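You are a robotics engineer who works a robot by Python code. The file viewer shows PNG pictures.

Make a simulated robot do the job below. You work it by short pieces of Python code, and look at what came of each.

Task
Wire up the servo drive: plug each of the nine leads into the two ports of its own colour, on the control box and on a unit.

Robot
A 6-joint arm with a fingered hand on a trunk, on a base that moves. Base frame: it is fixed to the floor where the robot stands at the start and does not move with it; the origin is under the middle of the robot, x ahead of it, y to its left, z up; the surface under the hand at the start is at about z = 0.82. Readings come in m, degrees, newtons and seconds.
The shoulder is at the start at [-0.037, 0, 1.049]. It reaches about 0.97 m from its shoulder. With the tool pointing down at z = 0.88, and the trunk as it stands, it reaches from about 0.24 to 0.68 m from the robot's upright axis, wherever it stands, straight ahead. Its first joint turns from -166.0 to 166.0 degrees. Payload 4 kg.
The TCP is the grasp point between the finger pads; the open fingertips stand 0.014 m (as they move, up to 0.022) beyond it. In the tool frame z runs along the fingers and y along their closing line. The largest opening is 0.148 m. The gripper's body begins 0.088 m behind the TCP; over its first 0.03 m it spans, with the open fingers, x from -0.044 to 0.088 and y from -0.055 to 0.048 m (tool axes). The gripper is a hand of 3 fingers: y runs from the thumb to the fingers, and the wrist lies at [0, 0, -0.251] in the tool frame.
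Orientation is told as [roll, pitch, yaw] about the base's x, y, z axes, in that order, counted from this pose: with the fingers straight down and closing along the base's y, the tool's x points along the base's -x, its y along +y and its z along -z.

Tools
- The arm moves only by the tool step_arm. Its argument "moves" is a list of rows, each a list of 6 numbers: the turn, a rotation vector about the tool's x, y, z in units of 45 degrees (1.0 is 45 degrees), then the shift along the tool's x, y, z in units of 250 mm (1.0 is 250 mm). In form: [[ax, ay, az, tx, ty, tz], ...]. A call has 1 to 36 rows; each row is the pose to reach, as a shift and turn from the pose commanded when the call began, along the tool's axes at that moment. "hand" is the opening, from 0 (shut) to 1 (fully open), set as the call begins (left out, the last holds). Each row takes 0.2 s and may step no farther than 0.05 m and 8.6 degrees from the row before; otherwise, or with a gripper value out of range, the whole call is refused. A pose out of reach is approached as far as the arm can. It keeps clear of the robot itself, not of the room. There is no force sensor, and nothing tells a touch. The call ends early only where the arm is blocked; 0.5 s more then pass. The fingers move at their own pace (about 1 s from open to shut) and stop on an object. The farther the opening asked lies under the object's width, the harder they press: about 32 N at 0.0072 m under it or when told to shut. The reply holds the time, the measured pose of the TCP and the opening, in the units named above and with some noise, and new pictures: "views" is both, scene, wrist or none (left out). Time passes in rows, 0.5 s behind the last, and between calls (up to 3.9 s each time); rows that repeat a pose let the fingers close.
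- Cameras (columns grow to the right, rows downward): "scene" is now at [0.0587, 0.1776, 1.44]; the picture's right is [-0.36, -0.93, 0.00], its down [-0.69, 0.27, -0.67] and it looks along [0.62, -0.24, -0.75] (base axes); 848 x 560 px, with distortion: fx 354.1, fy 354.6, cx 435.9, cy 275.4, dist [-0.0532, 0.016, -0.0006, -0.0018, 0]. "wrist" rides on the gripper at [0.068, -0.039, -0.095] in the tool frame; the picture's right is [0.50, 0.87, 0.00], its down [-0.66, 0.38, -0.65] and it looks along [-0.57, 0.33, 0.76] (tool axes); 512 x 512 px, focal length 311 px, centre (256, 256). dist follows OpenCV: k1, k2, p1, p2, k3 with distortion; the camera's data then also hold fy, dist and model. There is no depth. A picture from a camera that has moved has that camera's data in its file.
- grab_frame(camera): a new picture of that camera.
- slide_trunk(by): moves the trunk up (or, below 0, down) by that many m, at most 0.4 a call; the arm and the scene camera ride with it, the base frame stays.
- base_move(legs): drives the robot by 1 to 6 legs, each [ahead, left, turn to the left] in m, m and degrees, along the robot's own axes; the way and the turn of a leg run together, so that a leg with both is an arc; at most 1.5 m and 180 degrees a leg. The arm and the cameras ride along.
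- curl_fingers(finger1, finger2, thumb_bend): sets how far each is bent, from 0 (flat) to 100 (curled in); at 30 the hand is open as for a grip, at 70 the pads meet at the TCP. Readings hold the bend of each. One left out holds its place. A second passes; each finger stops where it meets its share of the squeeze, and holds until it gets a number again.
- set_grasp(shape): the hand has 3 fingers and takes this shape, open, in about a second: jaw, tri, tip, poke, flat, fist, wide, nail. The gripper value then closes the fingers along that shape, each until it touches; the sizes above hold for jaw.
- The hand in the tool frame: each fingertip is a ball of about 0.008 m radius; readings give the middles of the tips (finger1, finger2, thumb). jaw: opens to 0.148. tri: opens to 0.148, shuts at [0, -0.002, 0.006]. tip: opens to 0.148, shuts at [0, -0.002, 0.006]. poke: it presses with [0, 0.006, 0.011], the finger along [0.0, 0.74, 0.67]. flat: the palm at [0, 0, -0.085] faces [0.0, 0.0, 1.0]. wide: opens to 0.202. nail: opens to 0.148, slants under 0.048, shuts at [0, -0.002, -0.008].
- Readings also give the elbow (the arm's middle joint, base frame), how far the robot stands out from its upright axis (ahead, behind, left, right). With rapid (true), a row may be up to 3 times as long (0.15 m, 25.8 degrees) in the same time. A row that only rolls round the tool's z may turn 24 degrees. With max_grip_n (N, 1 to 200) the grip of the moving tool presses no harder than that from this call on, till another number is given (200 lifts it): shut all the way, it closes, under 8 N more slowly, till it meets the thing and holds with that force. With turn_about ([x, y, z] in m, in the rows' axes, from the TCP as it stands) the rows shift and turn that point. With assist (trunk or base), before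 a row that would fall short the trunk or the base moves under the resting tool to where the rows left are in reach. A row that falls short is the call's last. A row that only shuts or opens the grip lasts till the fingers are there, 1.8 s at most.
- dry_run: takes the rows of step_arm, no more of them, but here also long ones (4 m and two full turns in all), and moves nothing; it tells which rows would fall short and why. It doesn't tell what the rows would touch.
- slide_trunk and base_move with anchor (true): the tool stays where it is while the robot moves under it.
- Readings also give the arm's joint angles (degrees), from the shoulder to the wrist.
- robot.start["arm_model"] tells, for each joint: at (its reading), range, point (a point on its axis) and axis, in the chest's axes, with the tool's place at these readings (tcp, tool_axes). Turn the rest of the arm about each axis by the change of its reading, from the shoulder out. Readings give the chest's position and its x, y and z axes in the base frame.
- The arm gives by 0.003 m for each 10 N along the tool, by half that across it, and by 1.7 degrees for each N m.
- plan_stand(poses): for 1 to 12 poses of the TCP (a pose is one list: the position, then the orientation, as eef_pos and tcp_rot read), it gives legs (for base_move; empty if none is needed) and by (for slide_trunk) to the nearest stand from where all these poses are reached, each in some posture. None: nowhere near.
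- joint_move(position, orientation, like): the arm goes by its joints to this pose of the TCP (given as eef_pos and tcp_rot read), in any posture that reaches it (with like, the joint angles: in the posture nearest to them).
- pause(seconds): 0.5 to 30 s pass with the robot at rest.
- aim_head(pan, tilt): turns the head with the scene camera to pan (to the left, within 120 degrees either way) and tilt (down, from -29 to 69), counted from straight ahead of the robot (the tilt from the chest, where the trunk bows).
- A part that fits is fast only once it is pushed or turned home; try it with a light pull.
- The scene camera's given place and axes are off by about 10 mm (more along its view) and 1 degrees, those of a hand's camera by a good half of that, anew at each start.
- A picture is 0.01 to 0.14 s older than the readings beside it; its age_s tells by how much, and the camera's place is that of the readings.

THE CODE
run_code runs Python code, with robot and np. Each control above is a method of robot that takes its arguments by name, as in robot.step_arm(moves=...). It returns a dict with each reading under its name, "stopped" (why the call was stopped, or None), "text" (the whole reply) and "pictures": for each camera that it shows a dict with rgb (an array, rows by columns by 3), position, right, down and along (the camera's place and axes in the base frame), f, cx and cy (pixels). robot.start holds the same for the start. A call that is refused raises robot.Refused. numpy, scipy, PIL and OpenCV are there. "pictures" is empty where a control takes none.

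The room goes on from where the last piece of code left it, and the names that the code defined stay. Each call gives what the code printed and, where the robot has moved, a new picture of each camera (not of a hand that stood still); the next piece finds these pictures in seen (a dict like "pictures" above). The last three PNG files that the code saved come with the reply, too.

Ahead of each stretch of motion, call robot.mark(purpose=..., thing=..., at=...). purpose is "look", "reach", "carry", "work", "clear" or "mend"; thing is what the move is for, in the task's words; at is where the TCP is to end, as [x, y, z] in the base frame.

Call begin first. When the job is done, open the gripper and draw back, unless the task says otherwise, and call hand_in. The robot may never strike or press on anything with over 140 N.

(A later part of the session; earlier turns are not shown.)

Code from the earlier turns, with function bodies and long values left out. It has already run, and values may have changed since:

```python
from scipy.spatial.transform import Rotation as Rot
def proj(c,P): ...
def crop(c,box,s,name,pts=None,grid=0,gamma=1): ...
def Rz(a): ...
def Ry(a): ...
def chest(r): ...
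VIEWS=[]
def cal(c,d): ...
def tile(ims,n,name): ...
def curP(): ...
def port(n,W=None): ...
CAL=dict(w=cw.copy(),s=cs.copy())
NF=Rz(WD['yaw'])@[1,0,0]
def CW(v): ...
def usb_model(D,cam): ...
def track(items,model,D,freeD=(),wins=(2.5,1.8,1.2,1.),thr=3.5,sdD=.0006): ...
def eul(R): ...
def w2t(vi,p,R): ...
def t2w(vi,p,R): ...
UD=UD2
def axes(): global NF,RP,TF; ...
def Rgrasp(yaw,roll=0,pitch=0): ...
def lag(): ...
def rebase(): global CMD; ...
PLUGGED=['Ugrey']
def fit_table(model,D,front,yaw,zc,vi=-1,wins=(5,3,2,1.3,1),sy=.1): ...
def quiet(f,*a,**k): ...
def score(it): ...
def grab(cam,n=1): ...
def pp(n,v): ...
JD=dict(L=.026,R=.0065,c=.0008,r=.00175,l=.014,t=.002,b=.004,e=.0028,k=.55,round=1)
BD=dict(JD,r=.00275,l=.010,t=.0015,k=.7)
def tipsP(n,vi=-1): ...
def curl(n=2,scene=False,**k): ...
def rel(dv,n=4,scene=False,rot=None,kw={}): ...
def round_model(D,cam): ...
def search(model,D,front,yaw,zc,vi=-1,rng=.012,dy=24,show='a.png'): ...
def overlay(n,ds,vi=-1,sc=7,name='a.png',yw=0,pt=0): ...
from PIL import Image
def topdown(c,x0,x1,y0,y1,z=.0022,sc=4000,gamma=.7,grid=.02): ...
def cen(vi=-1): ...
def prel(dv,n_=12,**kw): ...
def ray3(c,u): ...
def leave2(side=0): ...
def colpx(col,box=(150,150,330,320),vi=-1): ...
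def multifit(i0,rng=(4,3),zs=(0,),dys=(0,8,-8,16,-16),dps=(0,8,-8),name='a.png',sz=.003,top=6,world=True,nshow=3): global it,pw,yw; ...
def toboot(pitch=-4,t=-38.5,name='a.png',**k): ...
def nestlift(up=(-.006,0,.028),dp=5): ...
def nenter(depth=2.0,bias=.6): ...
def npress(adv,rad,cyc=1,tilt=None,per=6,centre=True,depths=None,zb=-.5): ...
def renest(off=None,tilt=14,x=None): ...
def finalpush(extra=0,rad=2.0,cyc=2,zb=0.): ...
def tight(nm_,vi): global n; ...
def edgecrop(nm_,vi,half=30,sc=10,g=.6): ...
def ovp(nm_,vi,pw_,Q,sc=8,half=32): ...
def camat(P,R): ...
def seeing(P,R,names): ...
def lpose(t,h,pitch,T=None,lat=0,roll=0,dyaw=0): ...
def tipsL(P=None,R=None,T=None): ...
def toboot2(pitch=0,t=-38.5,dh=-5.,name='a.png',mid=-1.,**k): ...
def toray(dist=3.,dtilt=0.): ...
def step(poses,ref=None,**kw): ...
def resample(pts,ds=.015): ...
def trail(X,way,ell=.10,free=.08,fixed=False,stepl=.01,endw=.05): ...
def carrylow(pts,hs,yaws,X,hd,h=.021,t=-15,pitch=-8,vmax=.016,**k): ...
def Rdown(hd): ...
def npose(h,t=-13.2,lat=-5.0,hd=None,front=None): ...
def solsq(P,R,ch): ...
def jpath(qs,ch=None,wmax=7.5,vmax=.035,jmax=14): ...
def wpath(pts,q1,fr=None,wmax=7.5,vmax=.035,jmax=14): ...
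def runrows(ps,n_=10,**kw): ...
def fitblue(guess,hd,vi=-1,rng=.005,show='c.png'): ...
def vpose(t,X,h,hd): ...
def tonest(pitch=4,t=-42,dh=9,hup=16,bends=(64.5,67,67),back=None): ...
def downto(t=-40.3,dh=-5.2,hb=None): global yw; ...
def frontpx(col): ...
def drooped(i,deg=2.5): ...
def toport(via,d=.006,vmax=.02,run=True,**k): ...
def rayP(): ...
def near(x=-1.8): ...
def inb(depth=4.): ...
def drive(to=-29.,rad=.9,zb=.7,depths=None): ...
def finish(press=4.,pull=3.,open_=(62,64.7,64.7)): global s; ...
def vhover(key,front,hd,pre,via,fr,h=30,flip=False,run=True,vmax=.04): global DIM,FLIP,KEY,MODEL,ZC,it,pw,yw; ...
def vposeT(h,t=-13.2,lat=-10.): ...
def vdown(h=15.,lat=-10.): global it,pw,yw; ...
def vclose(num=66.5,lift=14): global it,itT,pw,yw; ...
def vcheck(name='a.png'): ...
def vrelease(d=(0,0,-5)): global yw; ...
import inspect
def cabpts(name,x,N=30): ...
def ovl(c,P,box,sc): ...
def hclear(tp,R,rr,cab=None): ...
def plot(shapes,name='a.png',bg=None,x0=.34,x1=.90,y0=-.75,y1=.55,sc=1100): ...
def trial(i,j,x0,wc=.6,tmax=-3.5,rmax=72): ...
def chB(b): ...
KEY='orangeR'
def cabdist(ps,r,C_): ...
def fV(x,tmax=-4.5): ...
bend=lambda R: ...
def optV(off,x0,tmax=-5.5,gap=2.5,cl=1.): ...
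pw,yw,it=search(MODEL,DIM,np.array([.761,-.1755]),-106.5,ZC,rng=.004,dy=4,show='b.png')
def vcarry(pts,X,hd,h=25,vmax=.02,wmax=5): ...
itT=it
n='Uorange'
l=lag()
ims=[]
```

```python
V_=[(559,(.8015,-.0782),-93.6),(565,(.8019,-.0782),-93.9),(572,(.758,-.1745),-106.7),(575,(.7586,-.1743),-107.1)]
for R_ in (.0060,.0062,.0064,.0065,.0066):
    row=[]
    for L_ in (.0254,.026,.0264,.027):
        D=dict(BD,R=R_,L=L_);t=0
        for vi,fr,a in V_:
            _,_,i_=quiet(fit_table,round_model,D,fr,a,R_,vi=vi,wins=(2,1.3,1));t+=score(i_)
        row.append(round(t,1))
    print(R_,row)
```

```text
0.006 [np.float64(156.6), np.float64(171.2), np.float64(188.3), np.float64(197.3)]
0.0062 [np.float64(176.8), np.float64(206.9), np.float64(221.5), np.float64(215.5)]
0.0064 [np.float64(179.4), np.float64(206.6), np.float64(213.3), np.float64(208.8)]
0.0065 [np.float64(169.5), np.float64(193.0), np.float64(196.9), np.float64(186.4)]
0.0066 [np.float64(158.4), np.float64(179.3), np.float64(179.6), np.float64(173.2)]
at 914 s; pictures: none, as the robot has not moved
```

```python
OD=dict(BD,R=.00627,L=.0265)
def seatd(nm_,D,vi,sh=.00012,at=.004,M=round_model):
    B=[];c0=port(nm_)+NF*at;L=D['l']*1000
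    def ex(p,R):
        pw,Rw=t2w(vi,p,R);t=((c0-pw)@NF)/(Rw[:,0]@NF);return ((pw+Rw[:,0]*t-c0)@RP)[1:]/sh
    for g_ in (L-1.5,L-.5,L+.5):
      for a,b in ((0,0),(3,0),(-3,0),(0,3),(0,-3)):
        Q=RP@Rz(a)@Ry(b);p,R=w2t(vi,c0-Q[:,0]*(at+D['l']-g_/1000),Q)
        i=dict(vi=vi,p=p,R=R,prior=lambda p,R,p0=p,R0_=R:np.r_[(p-p0)/.004,Rot.from_matrix(R0_.T@R).as_rotvec()/[.02,.2,.2],ex(p,R)])
        quiet(track,[i],M,D,wins=(3,2,1.3,1));i['sc']=score(i)-.5*np.sum(ex(i['p'],i['R'])**2);B.append(i)
    B.sort(key=lambda i:-i['sc']);o=[]
    for b in B[:3]:
        pw,Rw=t2w(vi,b['p'],b['R']);o.append((round(b['sc']),round(float((pw-port(nm_))@NF*1000),2),eul(RP.T@Rw)[1:].tolist()))
    print(nm_,vi,'front face vs plate',o);return B[0]
for nm_,D,vi in (('Uorange',OD,610),('Ured',BD,430),('Ured',BD,429),('Ured',BD,425),('Cred',BD,482),('Cred',BD,481),('Cgreen',JD,557),('Cgreen',JD,551)): seatd(nm_,D,vi)
```

```text
Uorange 610 front face vs plate [(45, 0.53, [-2.6, -2.0]), (44, 0.49, [-2.6, -2.0]), (44, 0.48, [-2.5, -2.0])]
Ured 430 front face vs plate [(48, 0.1, [2.6, 2.0]), (48, 0.16, [2.6, 2.1]), (48, 0.14, [2.6, 2.1])]
Ured 429 front face vs plate [(47, -0.12, [2.8, 1.7]), (47, 0.12, [2.9, 2.1]), (47, -0.09, [2.8, 1.7])]
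Ured 425 front face vs plate [(48, 0.49, [-2.9, 2.9]), (48, 0.48, [-2.9, 2.9]), (48, 0.48, [-2.9, 2.9])]
Cred 482 front face vs plate [(48, 0.11, [1.4, -2.4]), (48, 0.12, [1.4, -2.4]), (47, 0.22, [1.4, -2.1])]
Cred 481 front face vs plate [(45, 0.06, [1.4, -2.4]), (45, 0.07, [1.4, -2.4]), (45, 0.17, [1.4, -2.1])]
Cgreen 557 front face vs plate [(43, 0.5, [-0.5, 0.7]), (43, 0.48, [-0.4, 0.7]), (43, 0.49, [-0.5, 0.7])]
Cgreen 551 front face vs plate [(44, -0.66, [0.2, 0.0]), (43, -0.68, [0.2, -0.0]), (43, -0.66, [0.2, 0.0])]
at 914 s; pictures: none, as the robot has not moved
```

```python
PLUGGED.append('Uorange');ACTIVE=[]
SIZES={'orange':OD}
def kind(c): return (usb_model,UD,UD['H']/2) if c in('blue','grey') else (round_model,SIZES.get(c,JD if c in('yellow','green','purple') else BD),SIZES[c]['R'] if c in SIZES else .0065)
MODEL,DIM,ZC=kind('orange')
cs=cal(grab('scene',14),CAL['s']);topdown(cs,.42,.86,-.58,.06,z=.003,sc=2400).save('a.png')
```

```text
at 914 s; pictures: a.png
```

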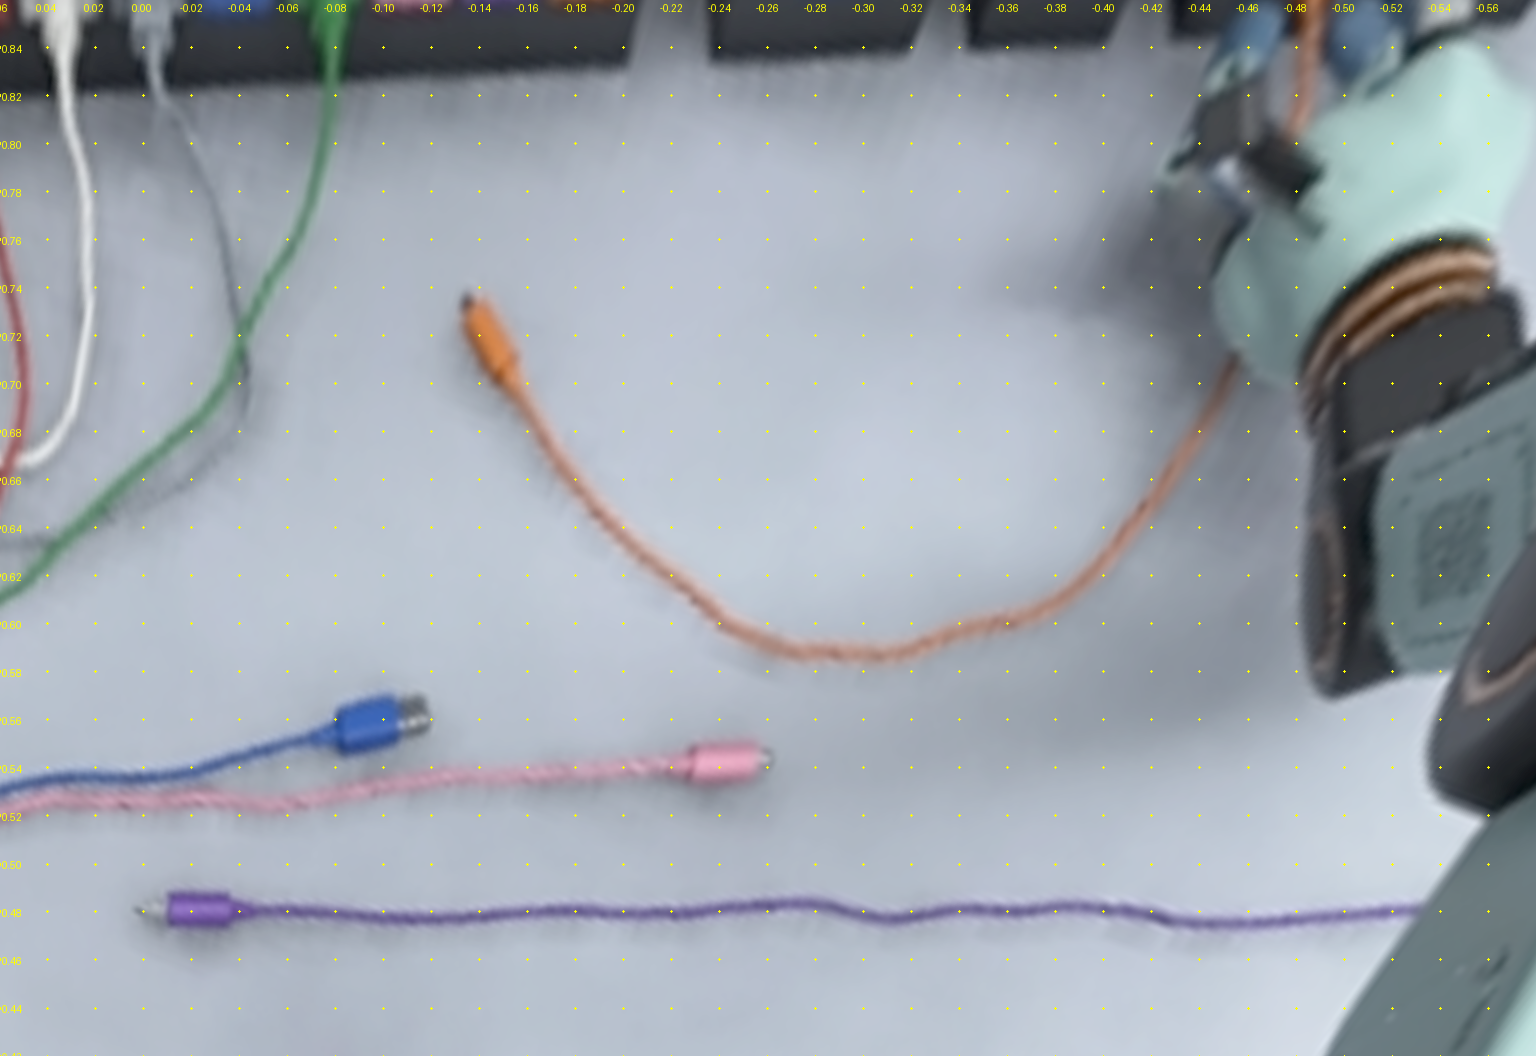

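```python
XL=resample(np.array([(.716,-.144),(.68,-.166),(.64,-.195),(.605,-.235),(.588,-.28),(.592,-.33),(.606,-.38),(.65,-.42),(.70,-.447),(.75,-.458),(.805,-.46)]));print(len(XL)*.015)
sh=[XL]
for way in ([(.558,-.093)],[(.62,-.14),(.54,-.12),(.558,-.093)],[(.543,-.17)],[(.60,-.2),(.50,-.19),(.543,-.17)],[(.60,-.2),(.52,-.23),(.543,-.19)],[(.66,-.04)]):
  for ell in (.10,.115):
    out=trail(XL,way,ell,free=.06,fixed=True);X=out[-1][1];print(way,ell,round(out[-1][0]),X[X[:,0].argmin()].round(3),X[-1].round(3))
  sh.append(X)
plot(sh,bg=cs,y1=.1,y0=-.6,x1=.86,sc=1800)
```

```text
0.54
[(0.558, -0.093)] 0.1 93 [ 0.558 -0.093] [ 0.805 -0.46 ]
[(0.558, -0.093)] 0.115 92 [ 0.558 -0.093] [ 0.805 -0.46 ]
[(0.62, -0.14), (0.54, -0.12), (0.558, -0.093)] 0.1 85 [ 0.552 -0.197] [ 0.805 -0.46 ]
[(0.62, -0.14), (0.54, -0.12), (0.558, -0.093)] 0.115 85 [ 0.552 -0.197] [ 0.805 -0.46 ]
[(0.543, -0.17)] 0.1 44 [ 0.485 -0.269] [ 0.805 -0.46 ]
[(0.543, -0.17)] 0.115 53 [ 0.492 -0.29 ] [ 0.805 -0.46 ]
[(0.6, -0.2), (0.5, -0.19), (0.543, -0.17)] 0.1 57 [ 0.493 -0.292] [ 0.805 -0.46 ]
[(0.6, -0.2), (0.5, -0.19), (0.543, -0.17)] 0.115 64 [ 0.501 -0.296] [ 0.805 -0.46 ]
[(0.6, -0.2), (0.52, -0.23), (0.543, -0.19)] 0.1 54 [ 0.487 -0.309] [ 0.805 -0.46 ]
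[(0.6, -0.2), (0.52, -0.23), (0.543, -0.19)] 0.115 61 [ 0.496 -0.314] [ 0.805 -0.46 ]
[(0.66, -0.04)] 0.1 82 [ 0.634 -0.261] [ 0.805 -0.46 ]
[(0.66, -0.04)] 0.115 81 [ 0.633 -0.261] [ 0.805 -0.46 ]
at 914 s; pictures: a.png
```

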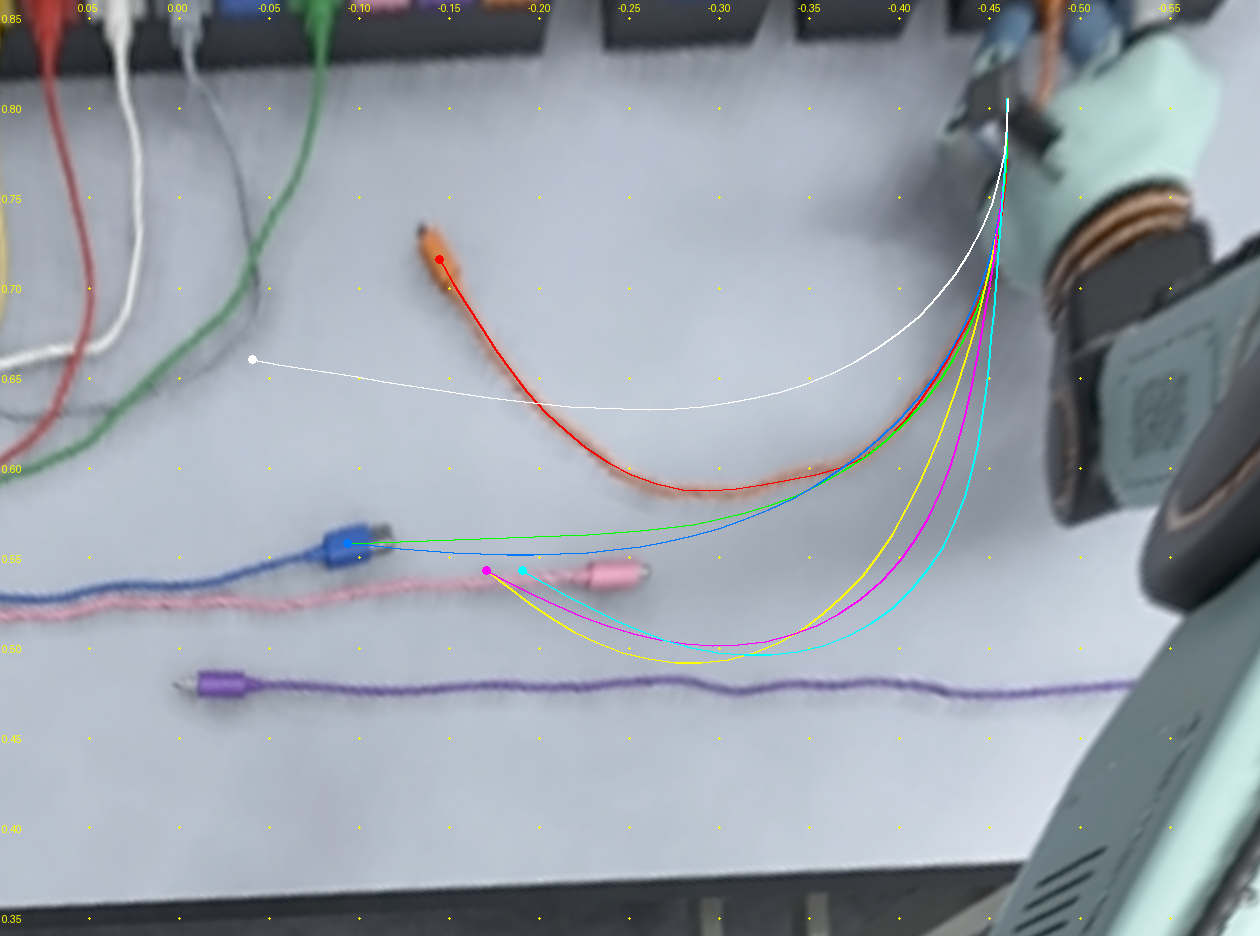

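```python
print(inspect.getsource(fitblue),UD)
ids=list(range(496,544,2));tile([Image.fromarray(VIEWS[i]['w']['rgb'][100:330,130:360]) for i in ids],8,'a.png');print(ids)
```

```text
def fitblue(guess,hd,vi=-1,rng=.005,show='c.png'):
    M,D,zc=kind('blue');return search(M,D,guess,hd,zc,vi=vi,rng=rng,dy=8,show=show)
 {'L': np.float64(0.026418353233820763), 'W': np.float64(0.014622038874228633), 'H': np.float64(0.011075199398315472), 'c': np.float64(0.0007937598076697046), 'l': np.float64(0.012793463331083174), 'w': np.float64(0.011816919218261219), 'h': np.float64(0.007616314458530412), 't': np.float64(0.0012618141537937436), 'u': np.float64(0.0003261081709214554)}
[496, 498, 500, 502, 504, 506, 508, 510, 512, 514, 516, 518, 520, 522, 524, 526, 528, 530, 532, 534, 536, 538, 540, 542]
at 914 s; pictures: a.png
```

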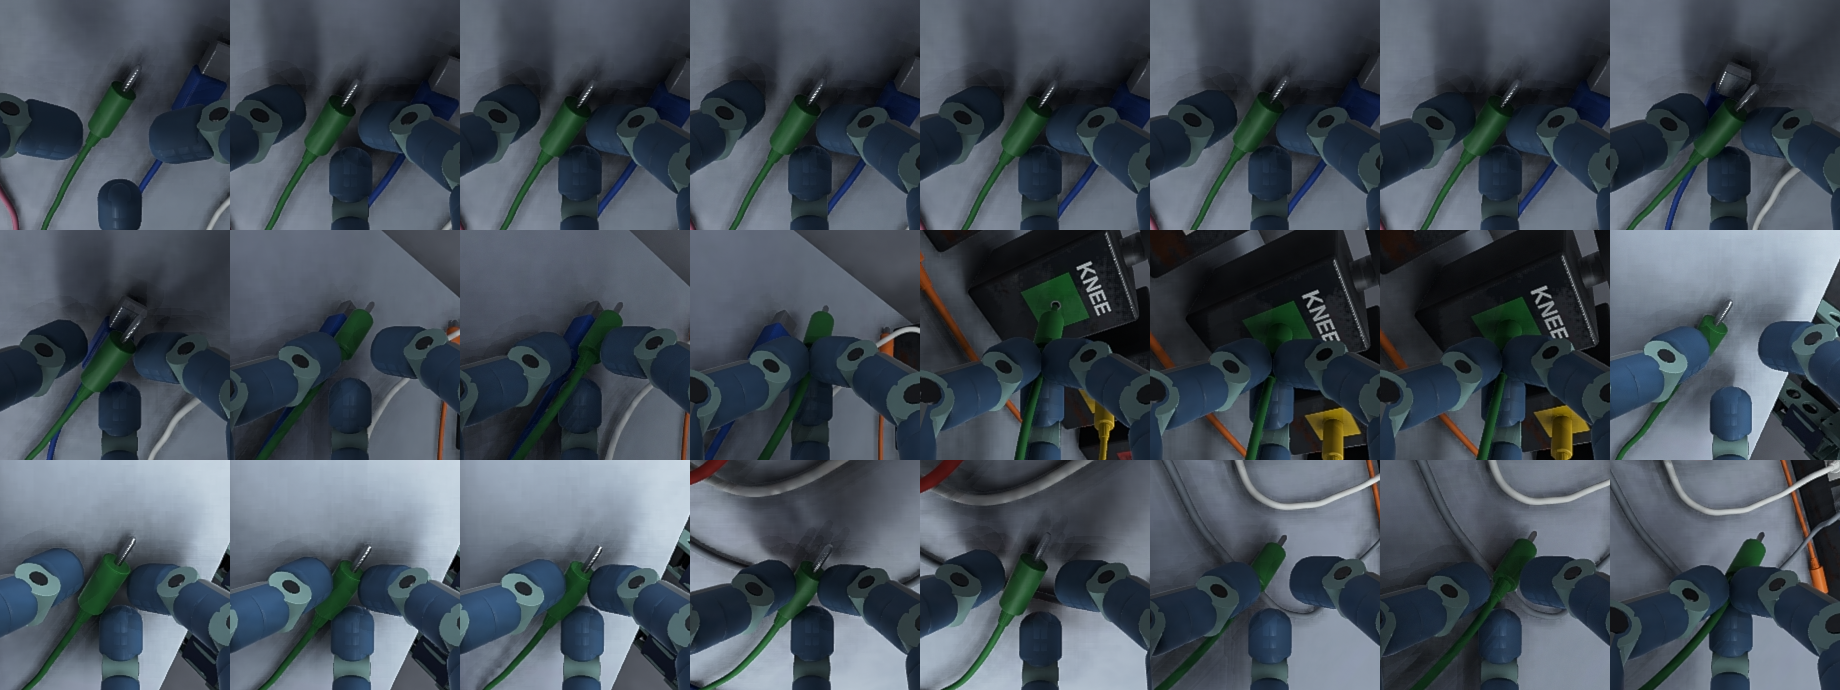

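```python
ch=chest(VIEWS[-1]['r']);print([q.round(0).tolist() for q in solsq(np.array([.553,-.13,.833]),Rgrasp(97,0,4),ch)])
front=np.array([.7275,-.1375]);pre=[p for p,_ in leave2(0)]
Q=vhover('orangeL',front,28,pre,[np.array([.735,-.39,.945]),np.array([.71,-.24,.915])],[0,0,.04,.35,.8],run=False)
vhover('orangeL',front,28,pre,[np.array([.735,-.39,.945]),np.array([.71,-.24,.915])],[0,0,.04,.35,.8])
```

```text
[[14.0, 57.0, 78.0, -122.0, -80.0, 93.0], [14.0, 57.0, 78.0, 58.0, 80.0, -87.0]]
16 rows; q min [ -4.  35.  32. -38. -49.  66.] max [26. 65. 92. -1. 73. 83.]
clearance mm: {'Uorange': (5.2, 'f2tip', 0)}
16 rows; q min [ -4.  35.  32. -38. -49.  66.] max [26. 65. 92. -1. 73. 83.]
clearance mm: {'Uorange': (5.2, 'f2tip', 0)}
miss [-0.6  3.8 -0.4] [ 0.2  0.  -0.1] [-4.1, 65.1, 0.0, 32.9, -0.5, 73.2, 66.2] fingers [62.0, 64.0, 64.0] 0.0216 [[20.5, 10.5, 5.6], [-16.8, 9.5, 6.0], [-0.5, -19.5, 5.8]]
locate 612 {} [0. 0. 0.] [0. 0. 0.] None
bend [65.0, 67.0, 60.0] tips [[12.5, -0.3, 18.8], [-0.8, -11.5, -1.0], [-3.8, 22.7, -7.1]] lag [-0.4  3.8 -0.5]
found [ 0.7258 -0.1373  0.8272] 30.1 off guess [-1.7  0.2] 2.1 scores [66, 66, 66, 66, 40] med 0.18
[[  4.1 -16.7  23.4]
 [-22.1 -13.4  23.8]
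 [ -9.6  19.1  23.1]]
at 919 s; pictures: scene, wrist, a.png
```

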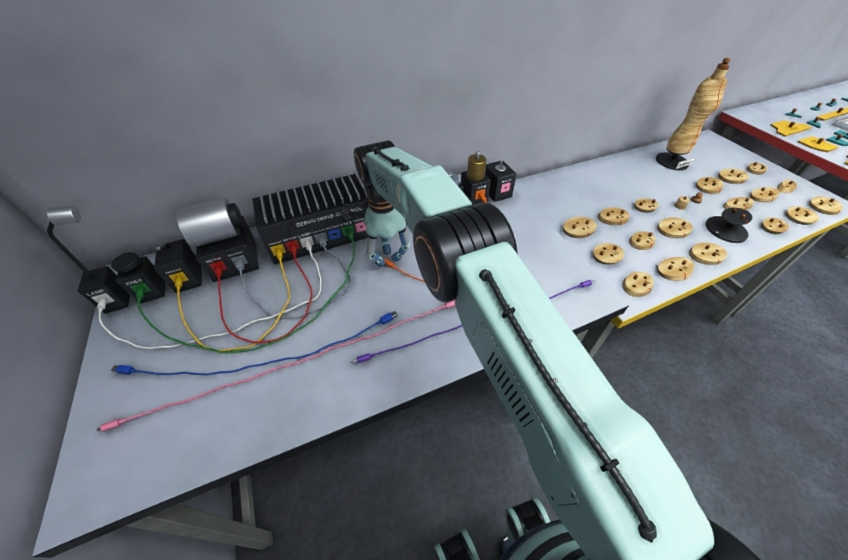

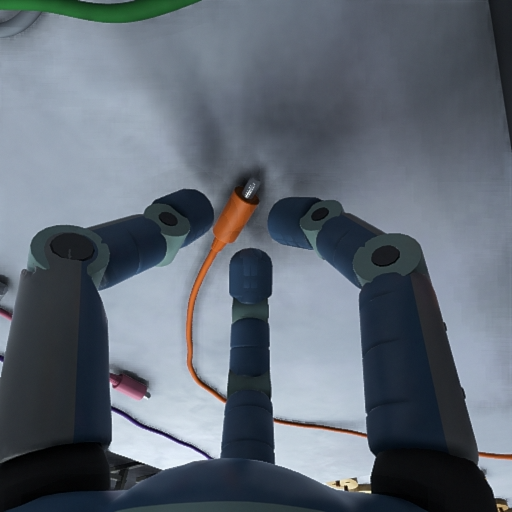

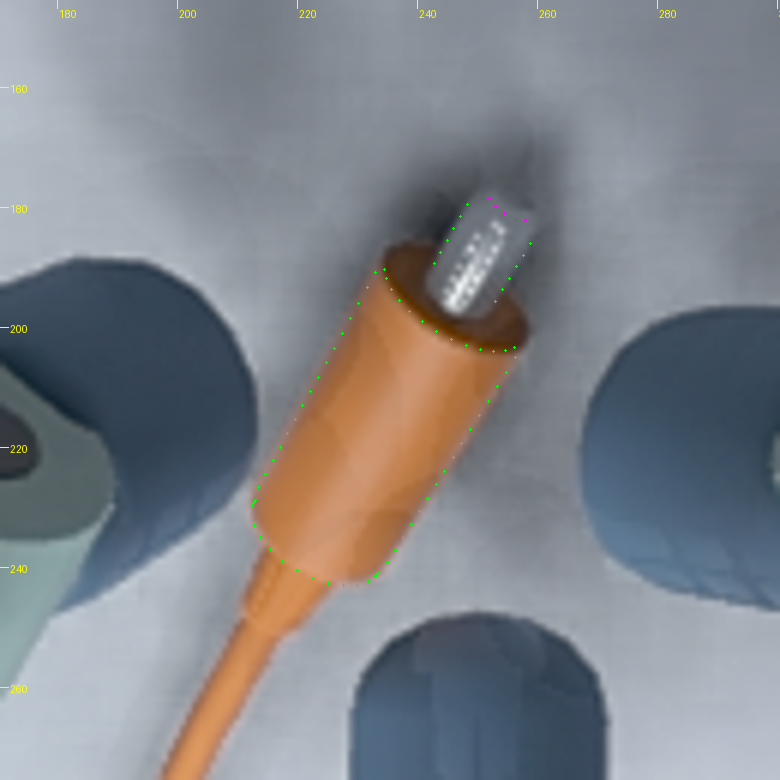

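```python
vdown(h=15.6)
```

```text
(still moving for 2 frames)
miss [-1.7 -2.8  0.9] [0.1 0.2 0.1] [-3.6, 65.7, 0.0, 33.9, -0.5, 71.7, 63.4] fingers [68.0, 68.0, 60.0] 0.0186 [[10.200000000000001, 5.5, 5.8], [-10.3, 6.3, 6.4], [0.2, -26.1, 6.5]]
on table [ 0.7249 -0.1378  0.8272] 31.7 scores [57, 57, 57, 57, 57, 57, 57] sd [0.12 0.06] 0.2
[[ -5.3 -16.9  10.7]
 [-25.8 -17.2  10.1]
 [-14.5  14.9  10.1]]
at 922 s; pictures: scene, wrist, a.png
```

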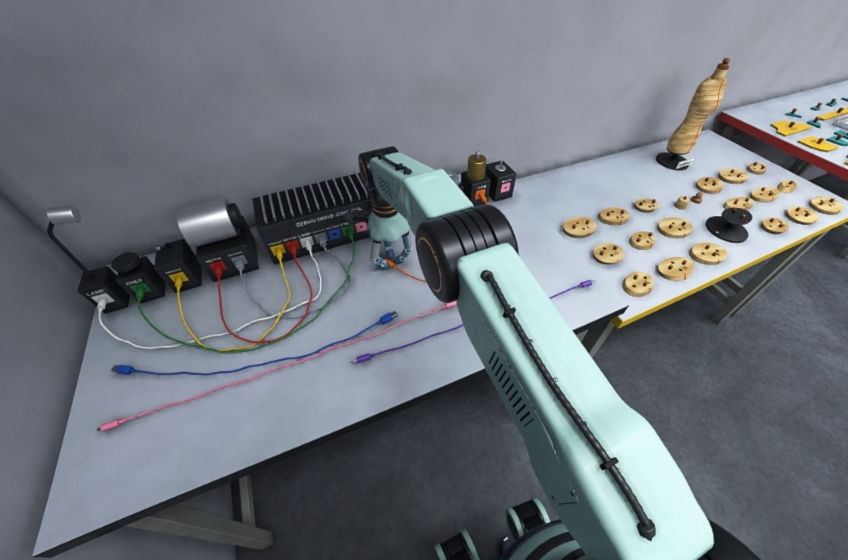

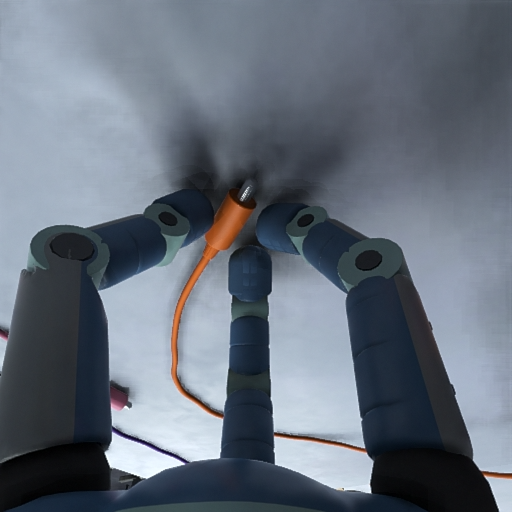

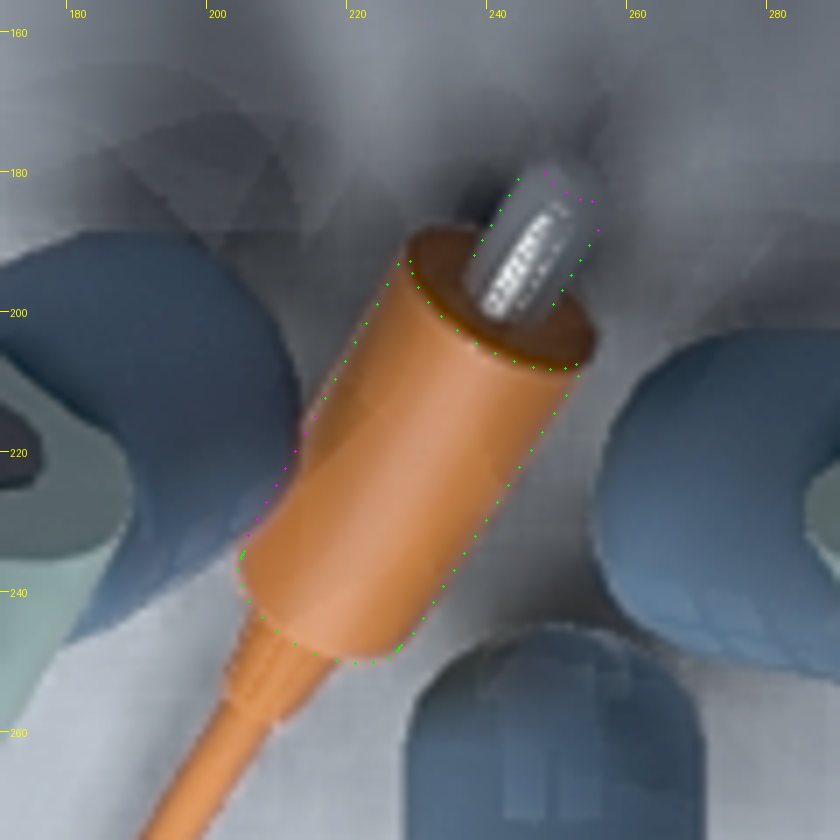

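```python
def vclose(num=66.5,lift=14,h=9.4,lat=13.5):
    global pw,yw,it,itT
    T=tipsL();sg=np.sign(T[2,1]);d=np.array([-13.2-T[:,0].mean(),-sg*lat-T[:2,1].mean(),h-T[:,2].mean()]);rebase()
    if np.abs(d).max()>1.1: prel([tuple(d*.5),tuple(d)],n_=1)
    curl(thumb_bend=num,n=8);pw,yw,it=search(MODEL,DIM,pw[:2]-sg*Rz(yw)[:2,1]*.0015,yw,ZC,rng=.004,dy=4,show='b.png');print(tipsL(),VIEWS[-1]['r']['fingertips']);itT=it
    T=tipsL();gap=abs(T[2,1]-T[:2,1].mean());print('gap',gap.round(1))
    if gap>27.6: print('NOT GRIPPED');return
    rebase();robot.mark(purpose='carry',thing=KEY[:-1]+' lead plug',at=[float(x) for x in curP()[0]+[0,0,lift/1000]])
    prel([(0,0,lift*.2),(0,0,lift*.6),(0,0,lift)],n_=10);vcheck();itT=it
vclose()
cs=cal(grab('scene',14),CAL['s']);topdown(cs,.50,.62,-.20,0,z=.008,sc=6000,grid=.01).save('c.png')
```

```text
moved [ 2.1  3.2 -1.8] asked [ 2.   3.5 -0.9] h [8.9 8.3 8.3]
locate 615 {} [0. 0. 0.] [0. 0. 0.] None
bend [68.0, 68.0, 65.0] tips [[9.4, -0.5, 13.9], [0.0, -10.6, -1.1], [-1.8, 17.1, -4.1]] lag [ 0.2 -0.4 -0.5]
found [ 0.7264 -0.1397  0.8273] 31.1 off guess [ 0.7 -0.6] -0.6 scores [37, 37, 37, 26, 37] med 0.18
[[ -3.6 -12.3   8.9]
 [-24.  -11.9   8.7]
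 [-12.8  13.7   8.7]] [[0.0101, 0.0064, 0.0061], [-0.0103, 0.0063, 0.0064], [0.0005, -0.0195, 0.0065]]
gap 25.8
moved [-1.1 -0.3 16.7] asked [ 0  0 14] h [26.1 24.6 24.9]
38 0.09 axis [[726.2, -140.0, 24.2], [711.0, -149.6, 22.8], [696.7, -158.7, 21.5]] [ 0.1 -4.5 32.3] tips h [26.1 24.6 24.9]
37 0.1 axis [[726.1, -140.1, 24.1], [710.9, -149.7, 22.8], [696.6, -158.7, 21.5]] [-0.2 -4.2 32.3] tips h [26.1 24.6 24.9]
616 G [ 9.2 12.5 10.9] [-42.6 -48.7  53.5] n 43 sc 38 med 0.09 f1,f2,th in plug [[-4.3, -11.8, 2.2], [-25.3, -12.6, 2.4], [-13.0, 12.0, 1.7]]
[68.0, 68.0, 66.0] [[0.0103, 0.0058, 0.0057], [-0.0106, 0.0074, 0.0072], [0.0007, -0.0177, 0.0069]]
at 925 s; pictures: scene, wrist, b.png, a.png, c.png
```

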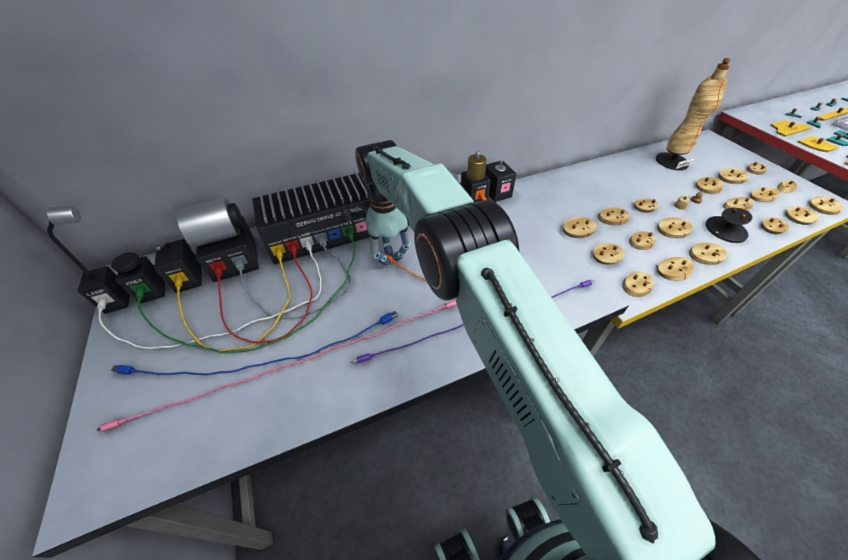

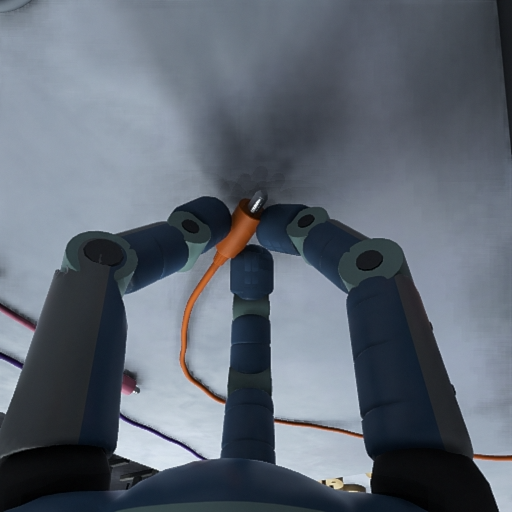

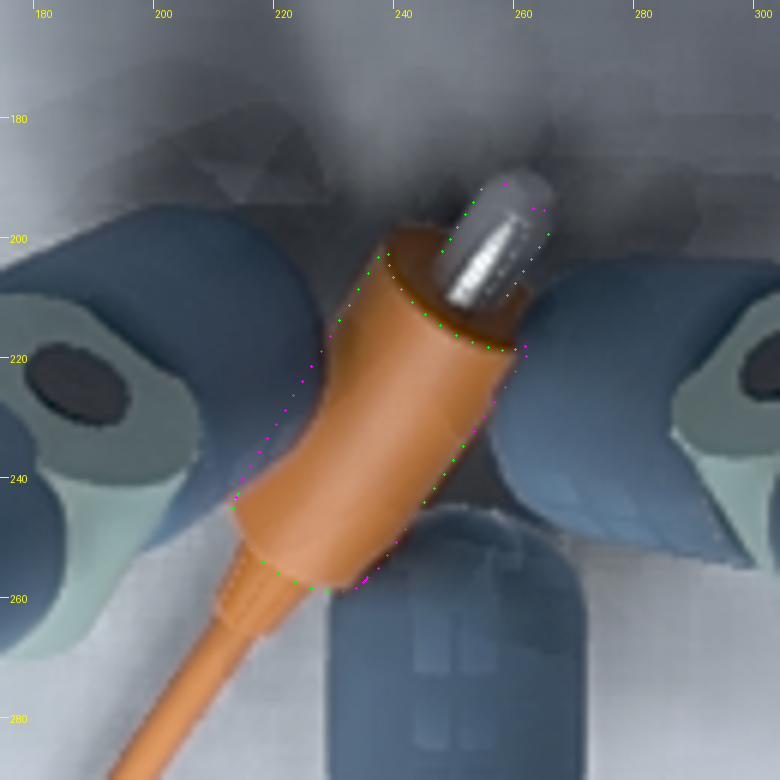

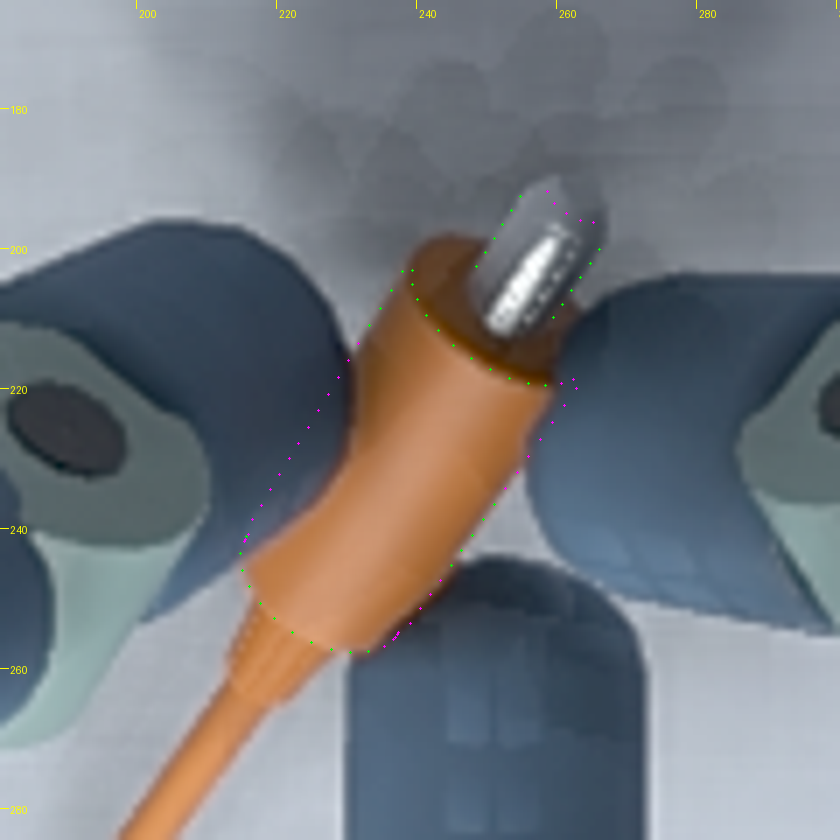

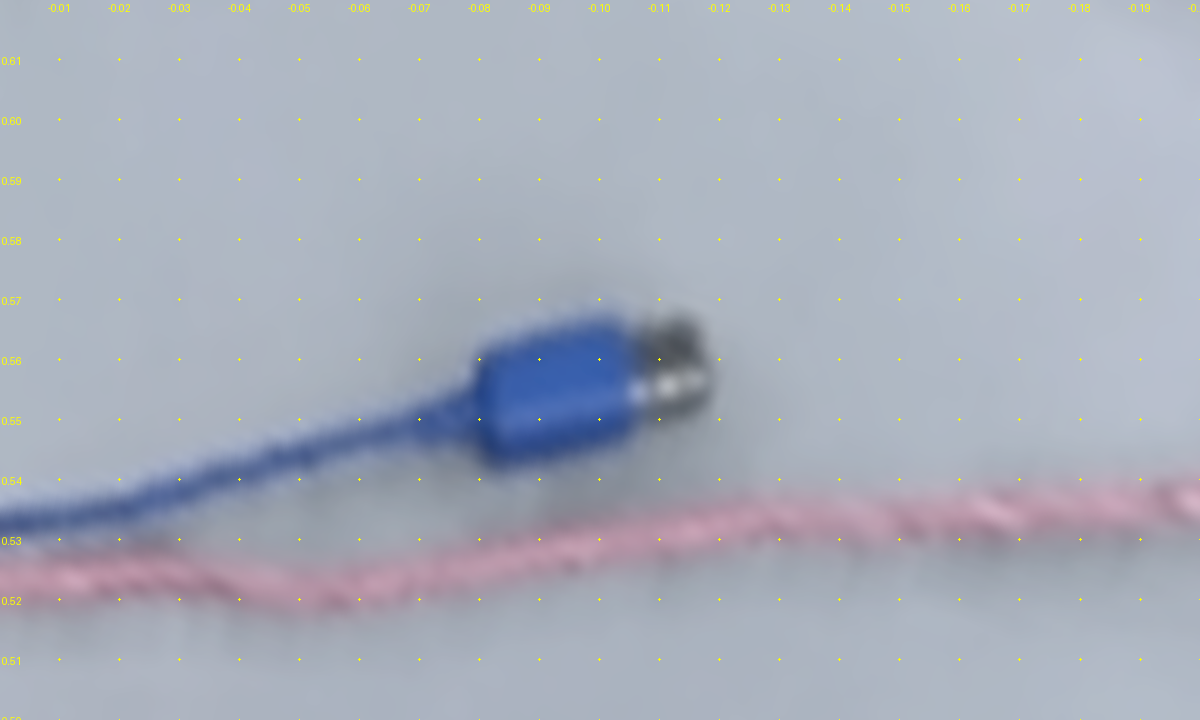

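```python
vcarry([(.67,-.14,30,48),(.61,-.122,33,75)],(.559,-.108),97,h=31,vmax=.02)
pb,yb,ib=fitblue(np.array([.5595,-.106]),-78)
```

```text
clearance mm: {}
16 rows; q min [-10.  37.  37.  -2.  44.   4.] max [-4. 63. 90. -1. 71. 63.] err 0.0
locate 617 {} [0. 0. 0.] [0. 0. 0.] None
miss mm [ 0.8  0.1 -1.8] deg [-0.1 -0.  -0.2] lag [ 0.8  0.1 -1.8] bend [68.0, 68.0, 66.0] tips [[9.0, 0.1, 14.0], [0.3, -10.0, -1.4], [-0.9, 15.7, -3.4]]
32 0.2 axis [[557.3, -93.2, 30.9], [559.9, -110.9, 29.5], [562.4, -127.7, 28.2]] [-0.2 -4.4 98.5] tips h [32.2 31.1 31. ]
32 0.18 axis [[557.3, -93.2, 30.8], [559.9, -111.0, 29.5], [562.3, -127.8, 28.3]] [-0.  -4.1 98.3] tips h [32.2 31.1 31. ]
617 G [ 9.1 13.1 11.8] [-42.2 -49.   52.8] n 42 sc 32 med 0.2 f1,f2,th in plug [[-5.2, -12.1, 1.7], [-25.5, -11.4, 2.2], [-14.1, 11.7, 1.3]]
[68.0, 68.0, 66.0] [[0.0103, 0.0058, 0.0057], [-0.0101, 0.0057, 0.0068], [0.0007, -0.0177, 0.0069]]
found [ 0.561  -0.1068  0.8265] -77.4 off guess [ 1.5 -0.8] 0.6 scores [40, 43, 37, 38, 50] med 0.24
at 928 s; pictures: scene, wrist, a.png, c.png
```

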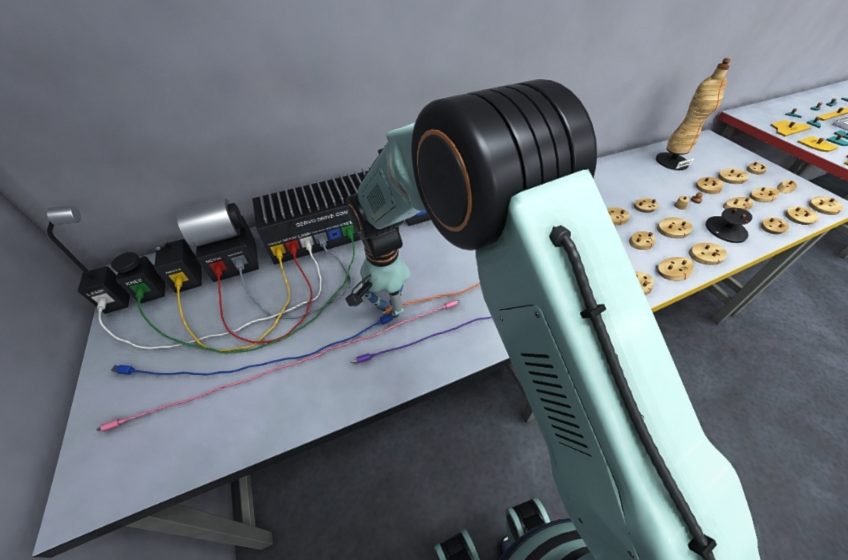

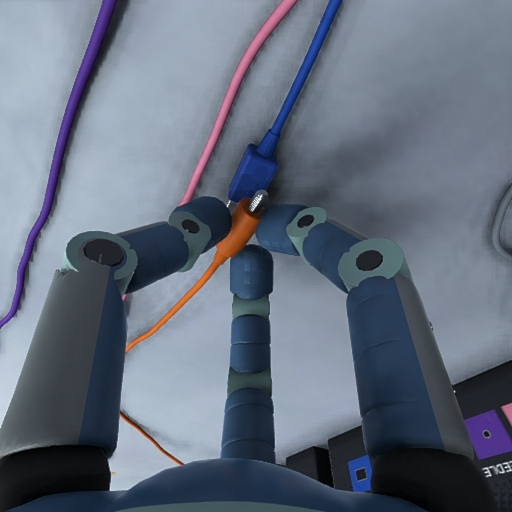

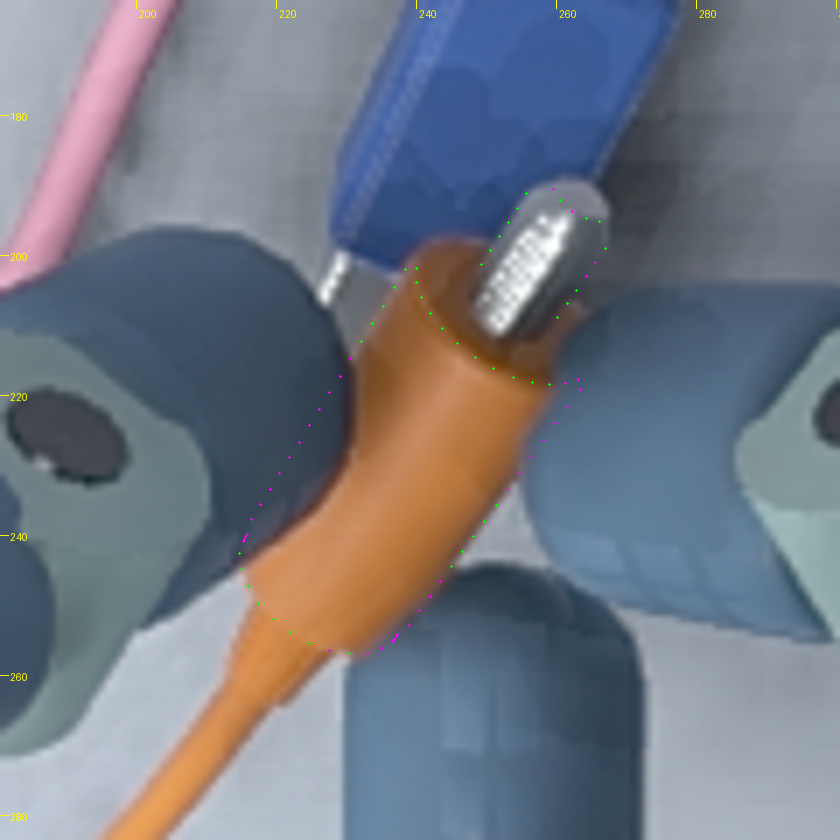

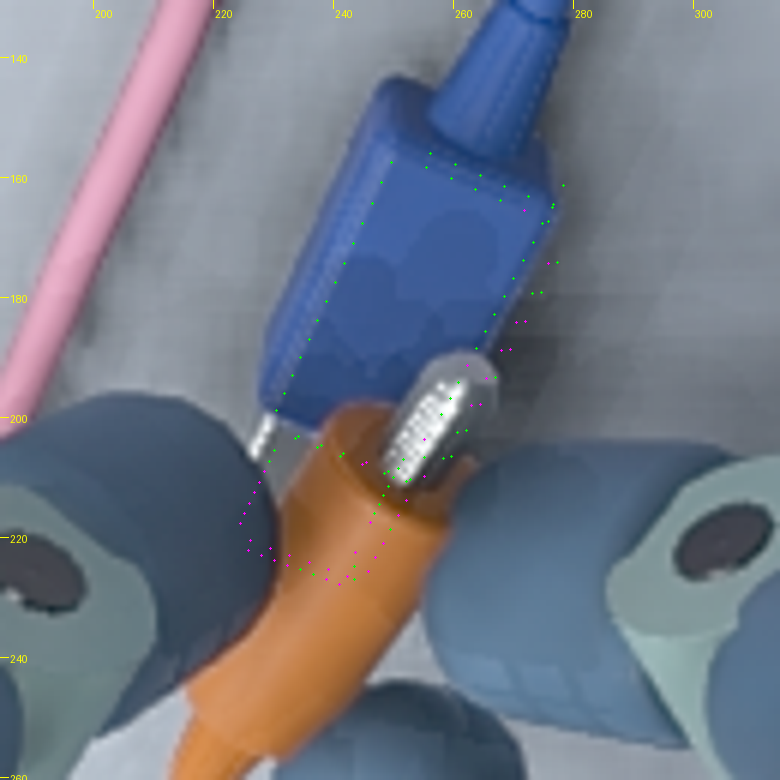

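```python
vrelease((4.9,-1.2,-12.2))
```

```text
moved [  6.   -1.6 -10.8] asked [  4.9  -1.2 -12.2] h [21.8 22.2 21.3]
locate 619 {} [0. 0. 0.] [0. 0. 0.] None
bend [66.0, 66.0, 61.0] tips [[11.1, -0.3, 16.8], [-2.1, -13.5, -2.6], [-3.9, 21.4, -7.2]] lag [ 1.6 -0.6 -0.4]
65 0.23 axis [[558.4, -89.3, 24.3], [559.1, -107.0, 21.5], [559.7, -123.8, 18.9]] [ 0.4 -8.9 92.2] tips h [19.3 19.9 18.9]
65 0.22 axis [[558.4, -89.3, 24.2], [559.1, -107.1, 21.4], [559.7, -123.9, 18.8]] [ 0.4 -8.8 92.2] tips h [19.3 19.9 18.9]
54 0.26 axis [[559.1, -88.5, 22.5], [559.0, -106.5, 21.7], [558.9, -123.5, 20.9]] [ 0.8 -2.6 89.8] tips h [19.3 19.9 18.9]
619 G [ 3.6 13.8 14.2] [-40.2 -56.4  49.9] n 80 sc 65 med 0.23 f1,f2,th in plug [[-1.2, -15.5, -4.7], [-27.6, -17.3, -0.0], [-17.3, 16.3, -2.9]]
at 930 s; pictures: scene, wrist, a.png
```

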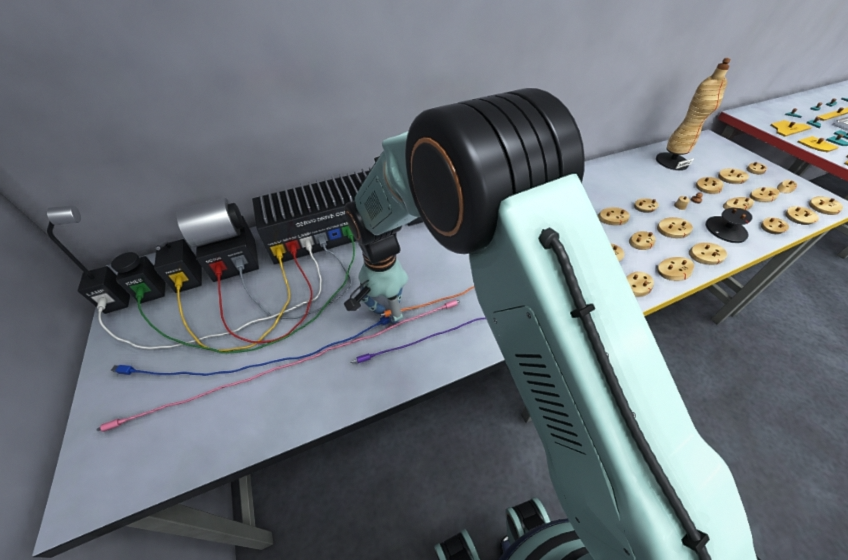

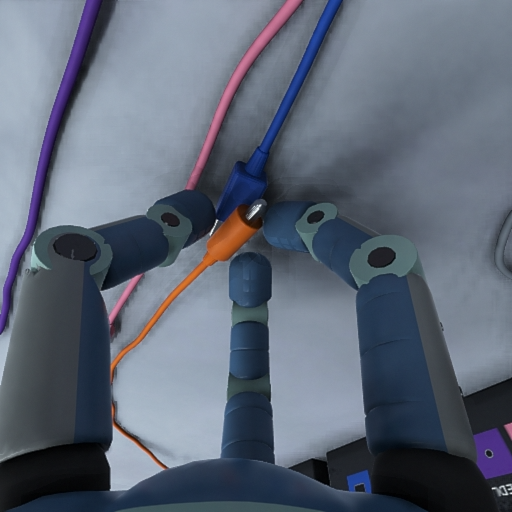

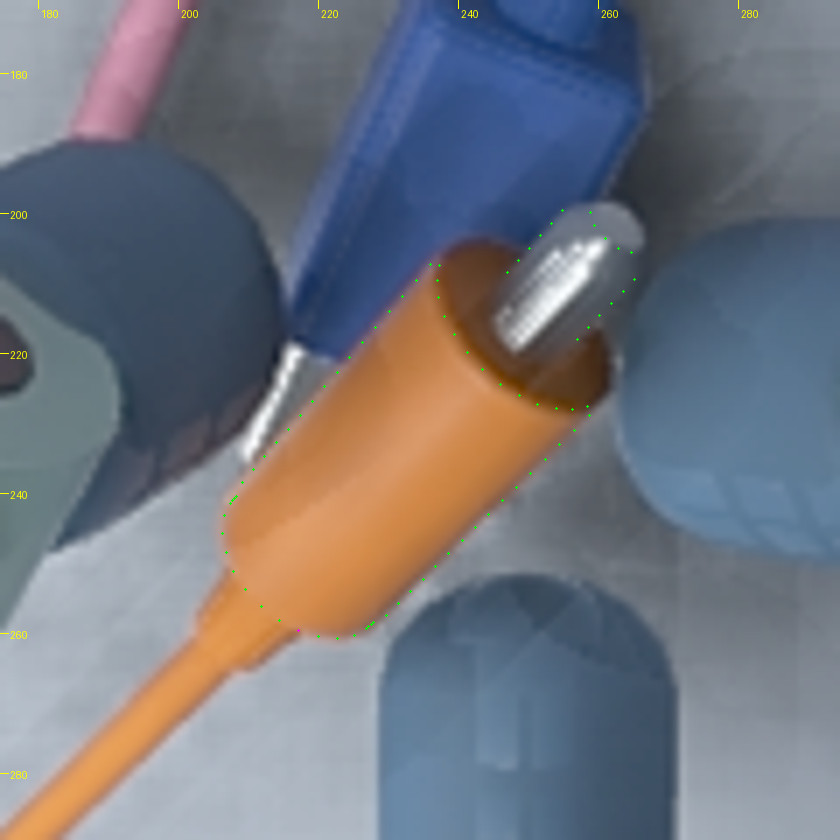

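```python
tonest(pitch=8,t=-44,dh=8,hup=18)
```

```text
17 rows; q min [ -12.   26.   80. -117.  -81.    5.] max [ 16.  57. 121.  -3.  42.  93.]
clearance mm: {'table': (8.9, 'thdip', 16)}
miss [-2.   2.7 -1.1] [-0.   0.3  0.1] [15.6, 56.2, 0.0, 80.8, -117.2, -80.8, 92.6] fingers [66.0, 66.0, 61.0] 0.0201 [[13.0, 7.6, 6.4], [-13.899999999999999, 7.8, 6.2], [-0.6, -25.0, 6.4]]
locate 621 {} [0. 0. 0.] [0. 0. 0.] None
bend [64.0, 67.0, 67.0] tips [[13.6, -0.5, 20.8], [-0.9, -12.0, -2.7], [-1.0, 12.6, -1.7]] lag [-1.4  3.1 -0.5]
61 0.08 axis [[556.4, -92.0, 22.8], [556.0, -110.0, 21.7], [555.7, -126.9, 20.6]] [ 0.9 -3.7 88.8] tips h [49.1 23.7 24.8]
60 0.08 axis [[556.4, -92.0, 22.8], [556.0, -109.9, 21.6], [555.7, -126.9, 20.5]] [ 0.7 -3.8 88.9] tips h [49.1 23.7 24.8]
60 0.08 axis [[556.4, -92.0, 22.8], [556.0, -110.0, 21.6], [555.7, -126.9, 20.5]] [ 0.9 -3.9 88.9] tips h [49.1 23.7 24.8]
621 G [36.3  0.6 -8.9] [ 0.3  4.3 -3.4] n 66 sc 61 med 0.08 f1,f2,th in plug [[-24.8, -2.3, 27.9], [-36.8, -14.8, 3.5], [-38.4, 9.8, 4.3]]
at 935 s; pictures: scene, wrist, a.png
```

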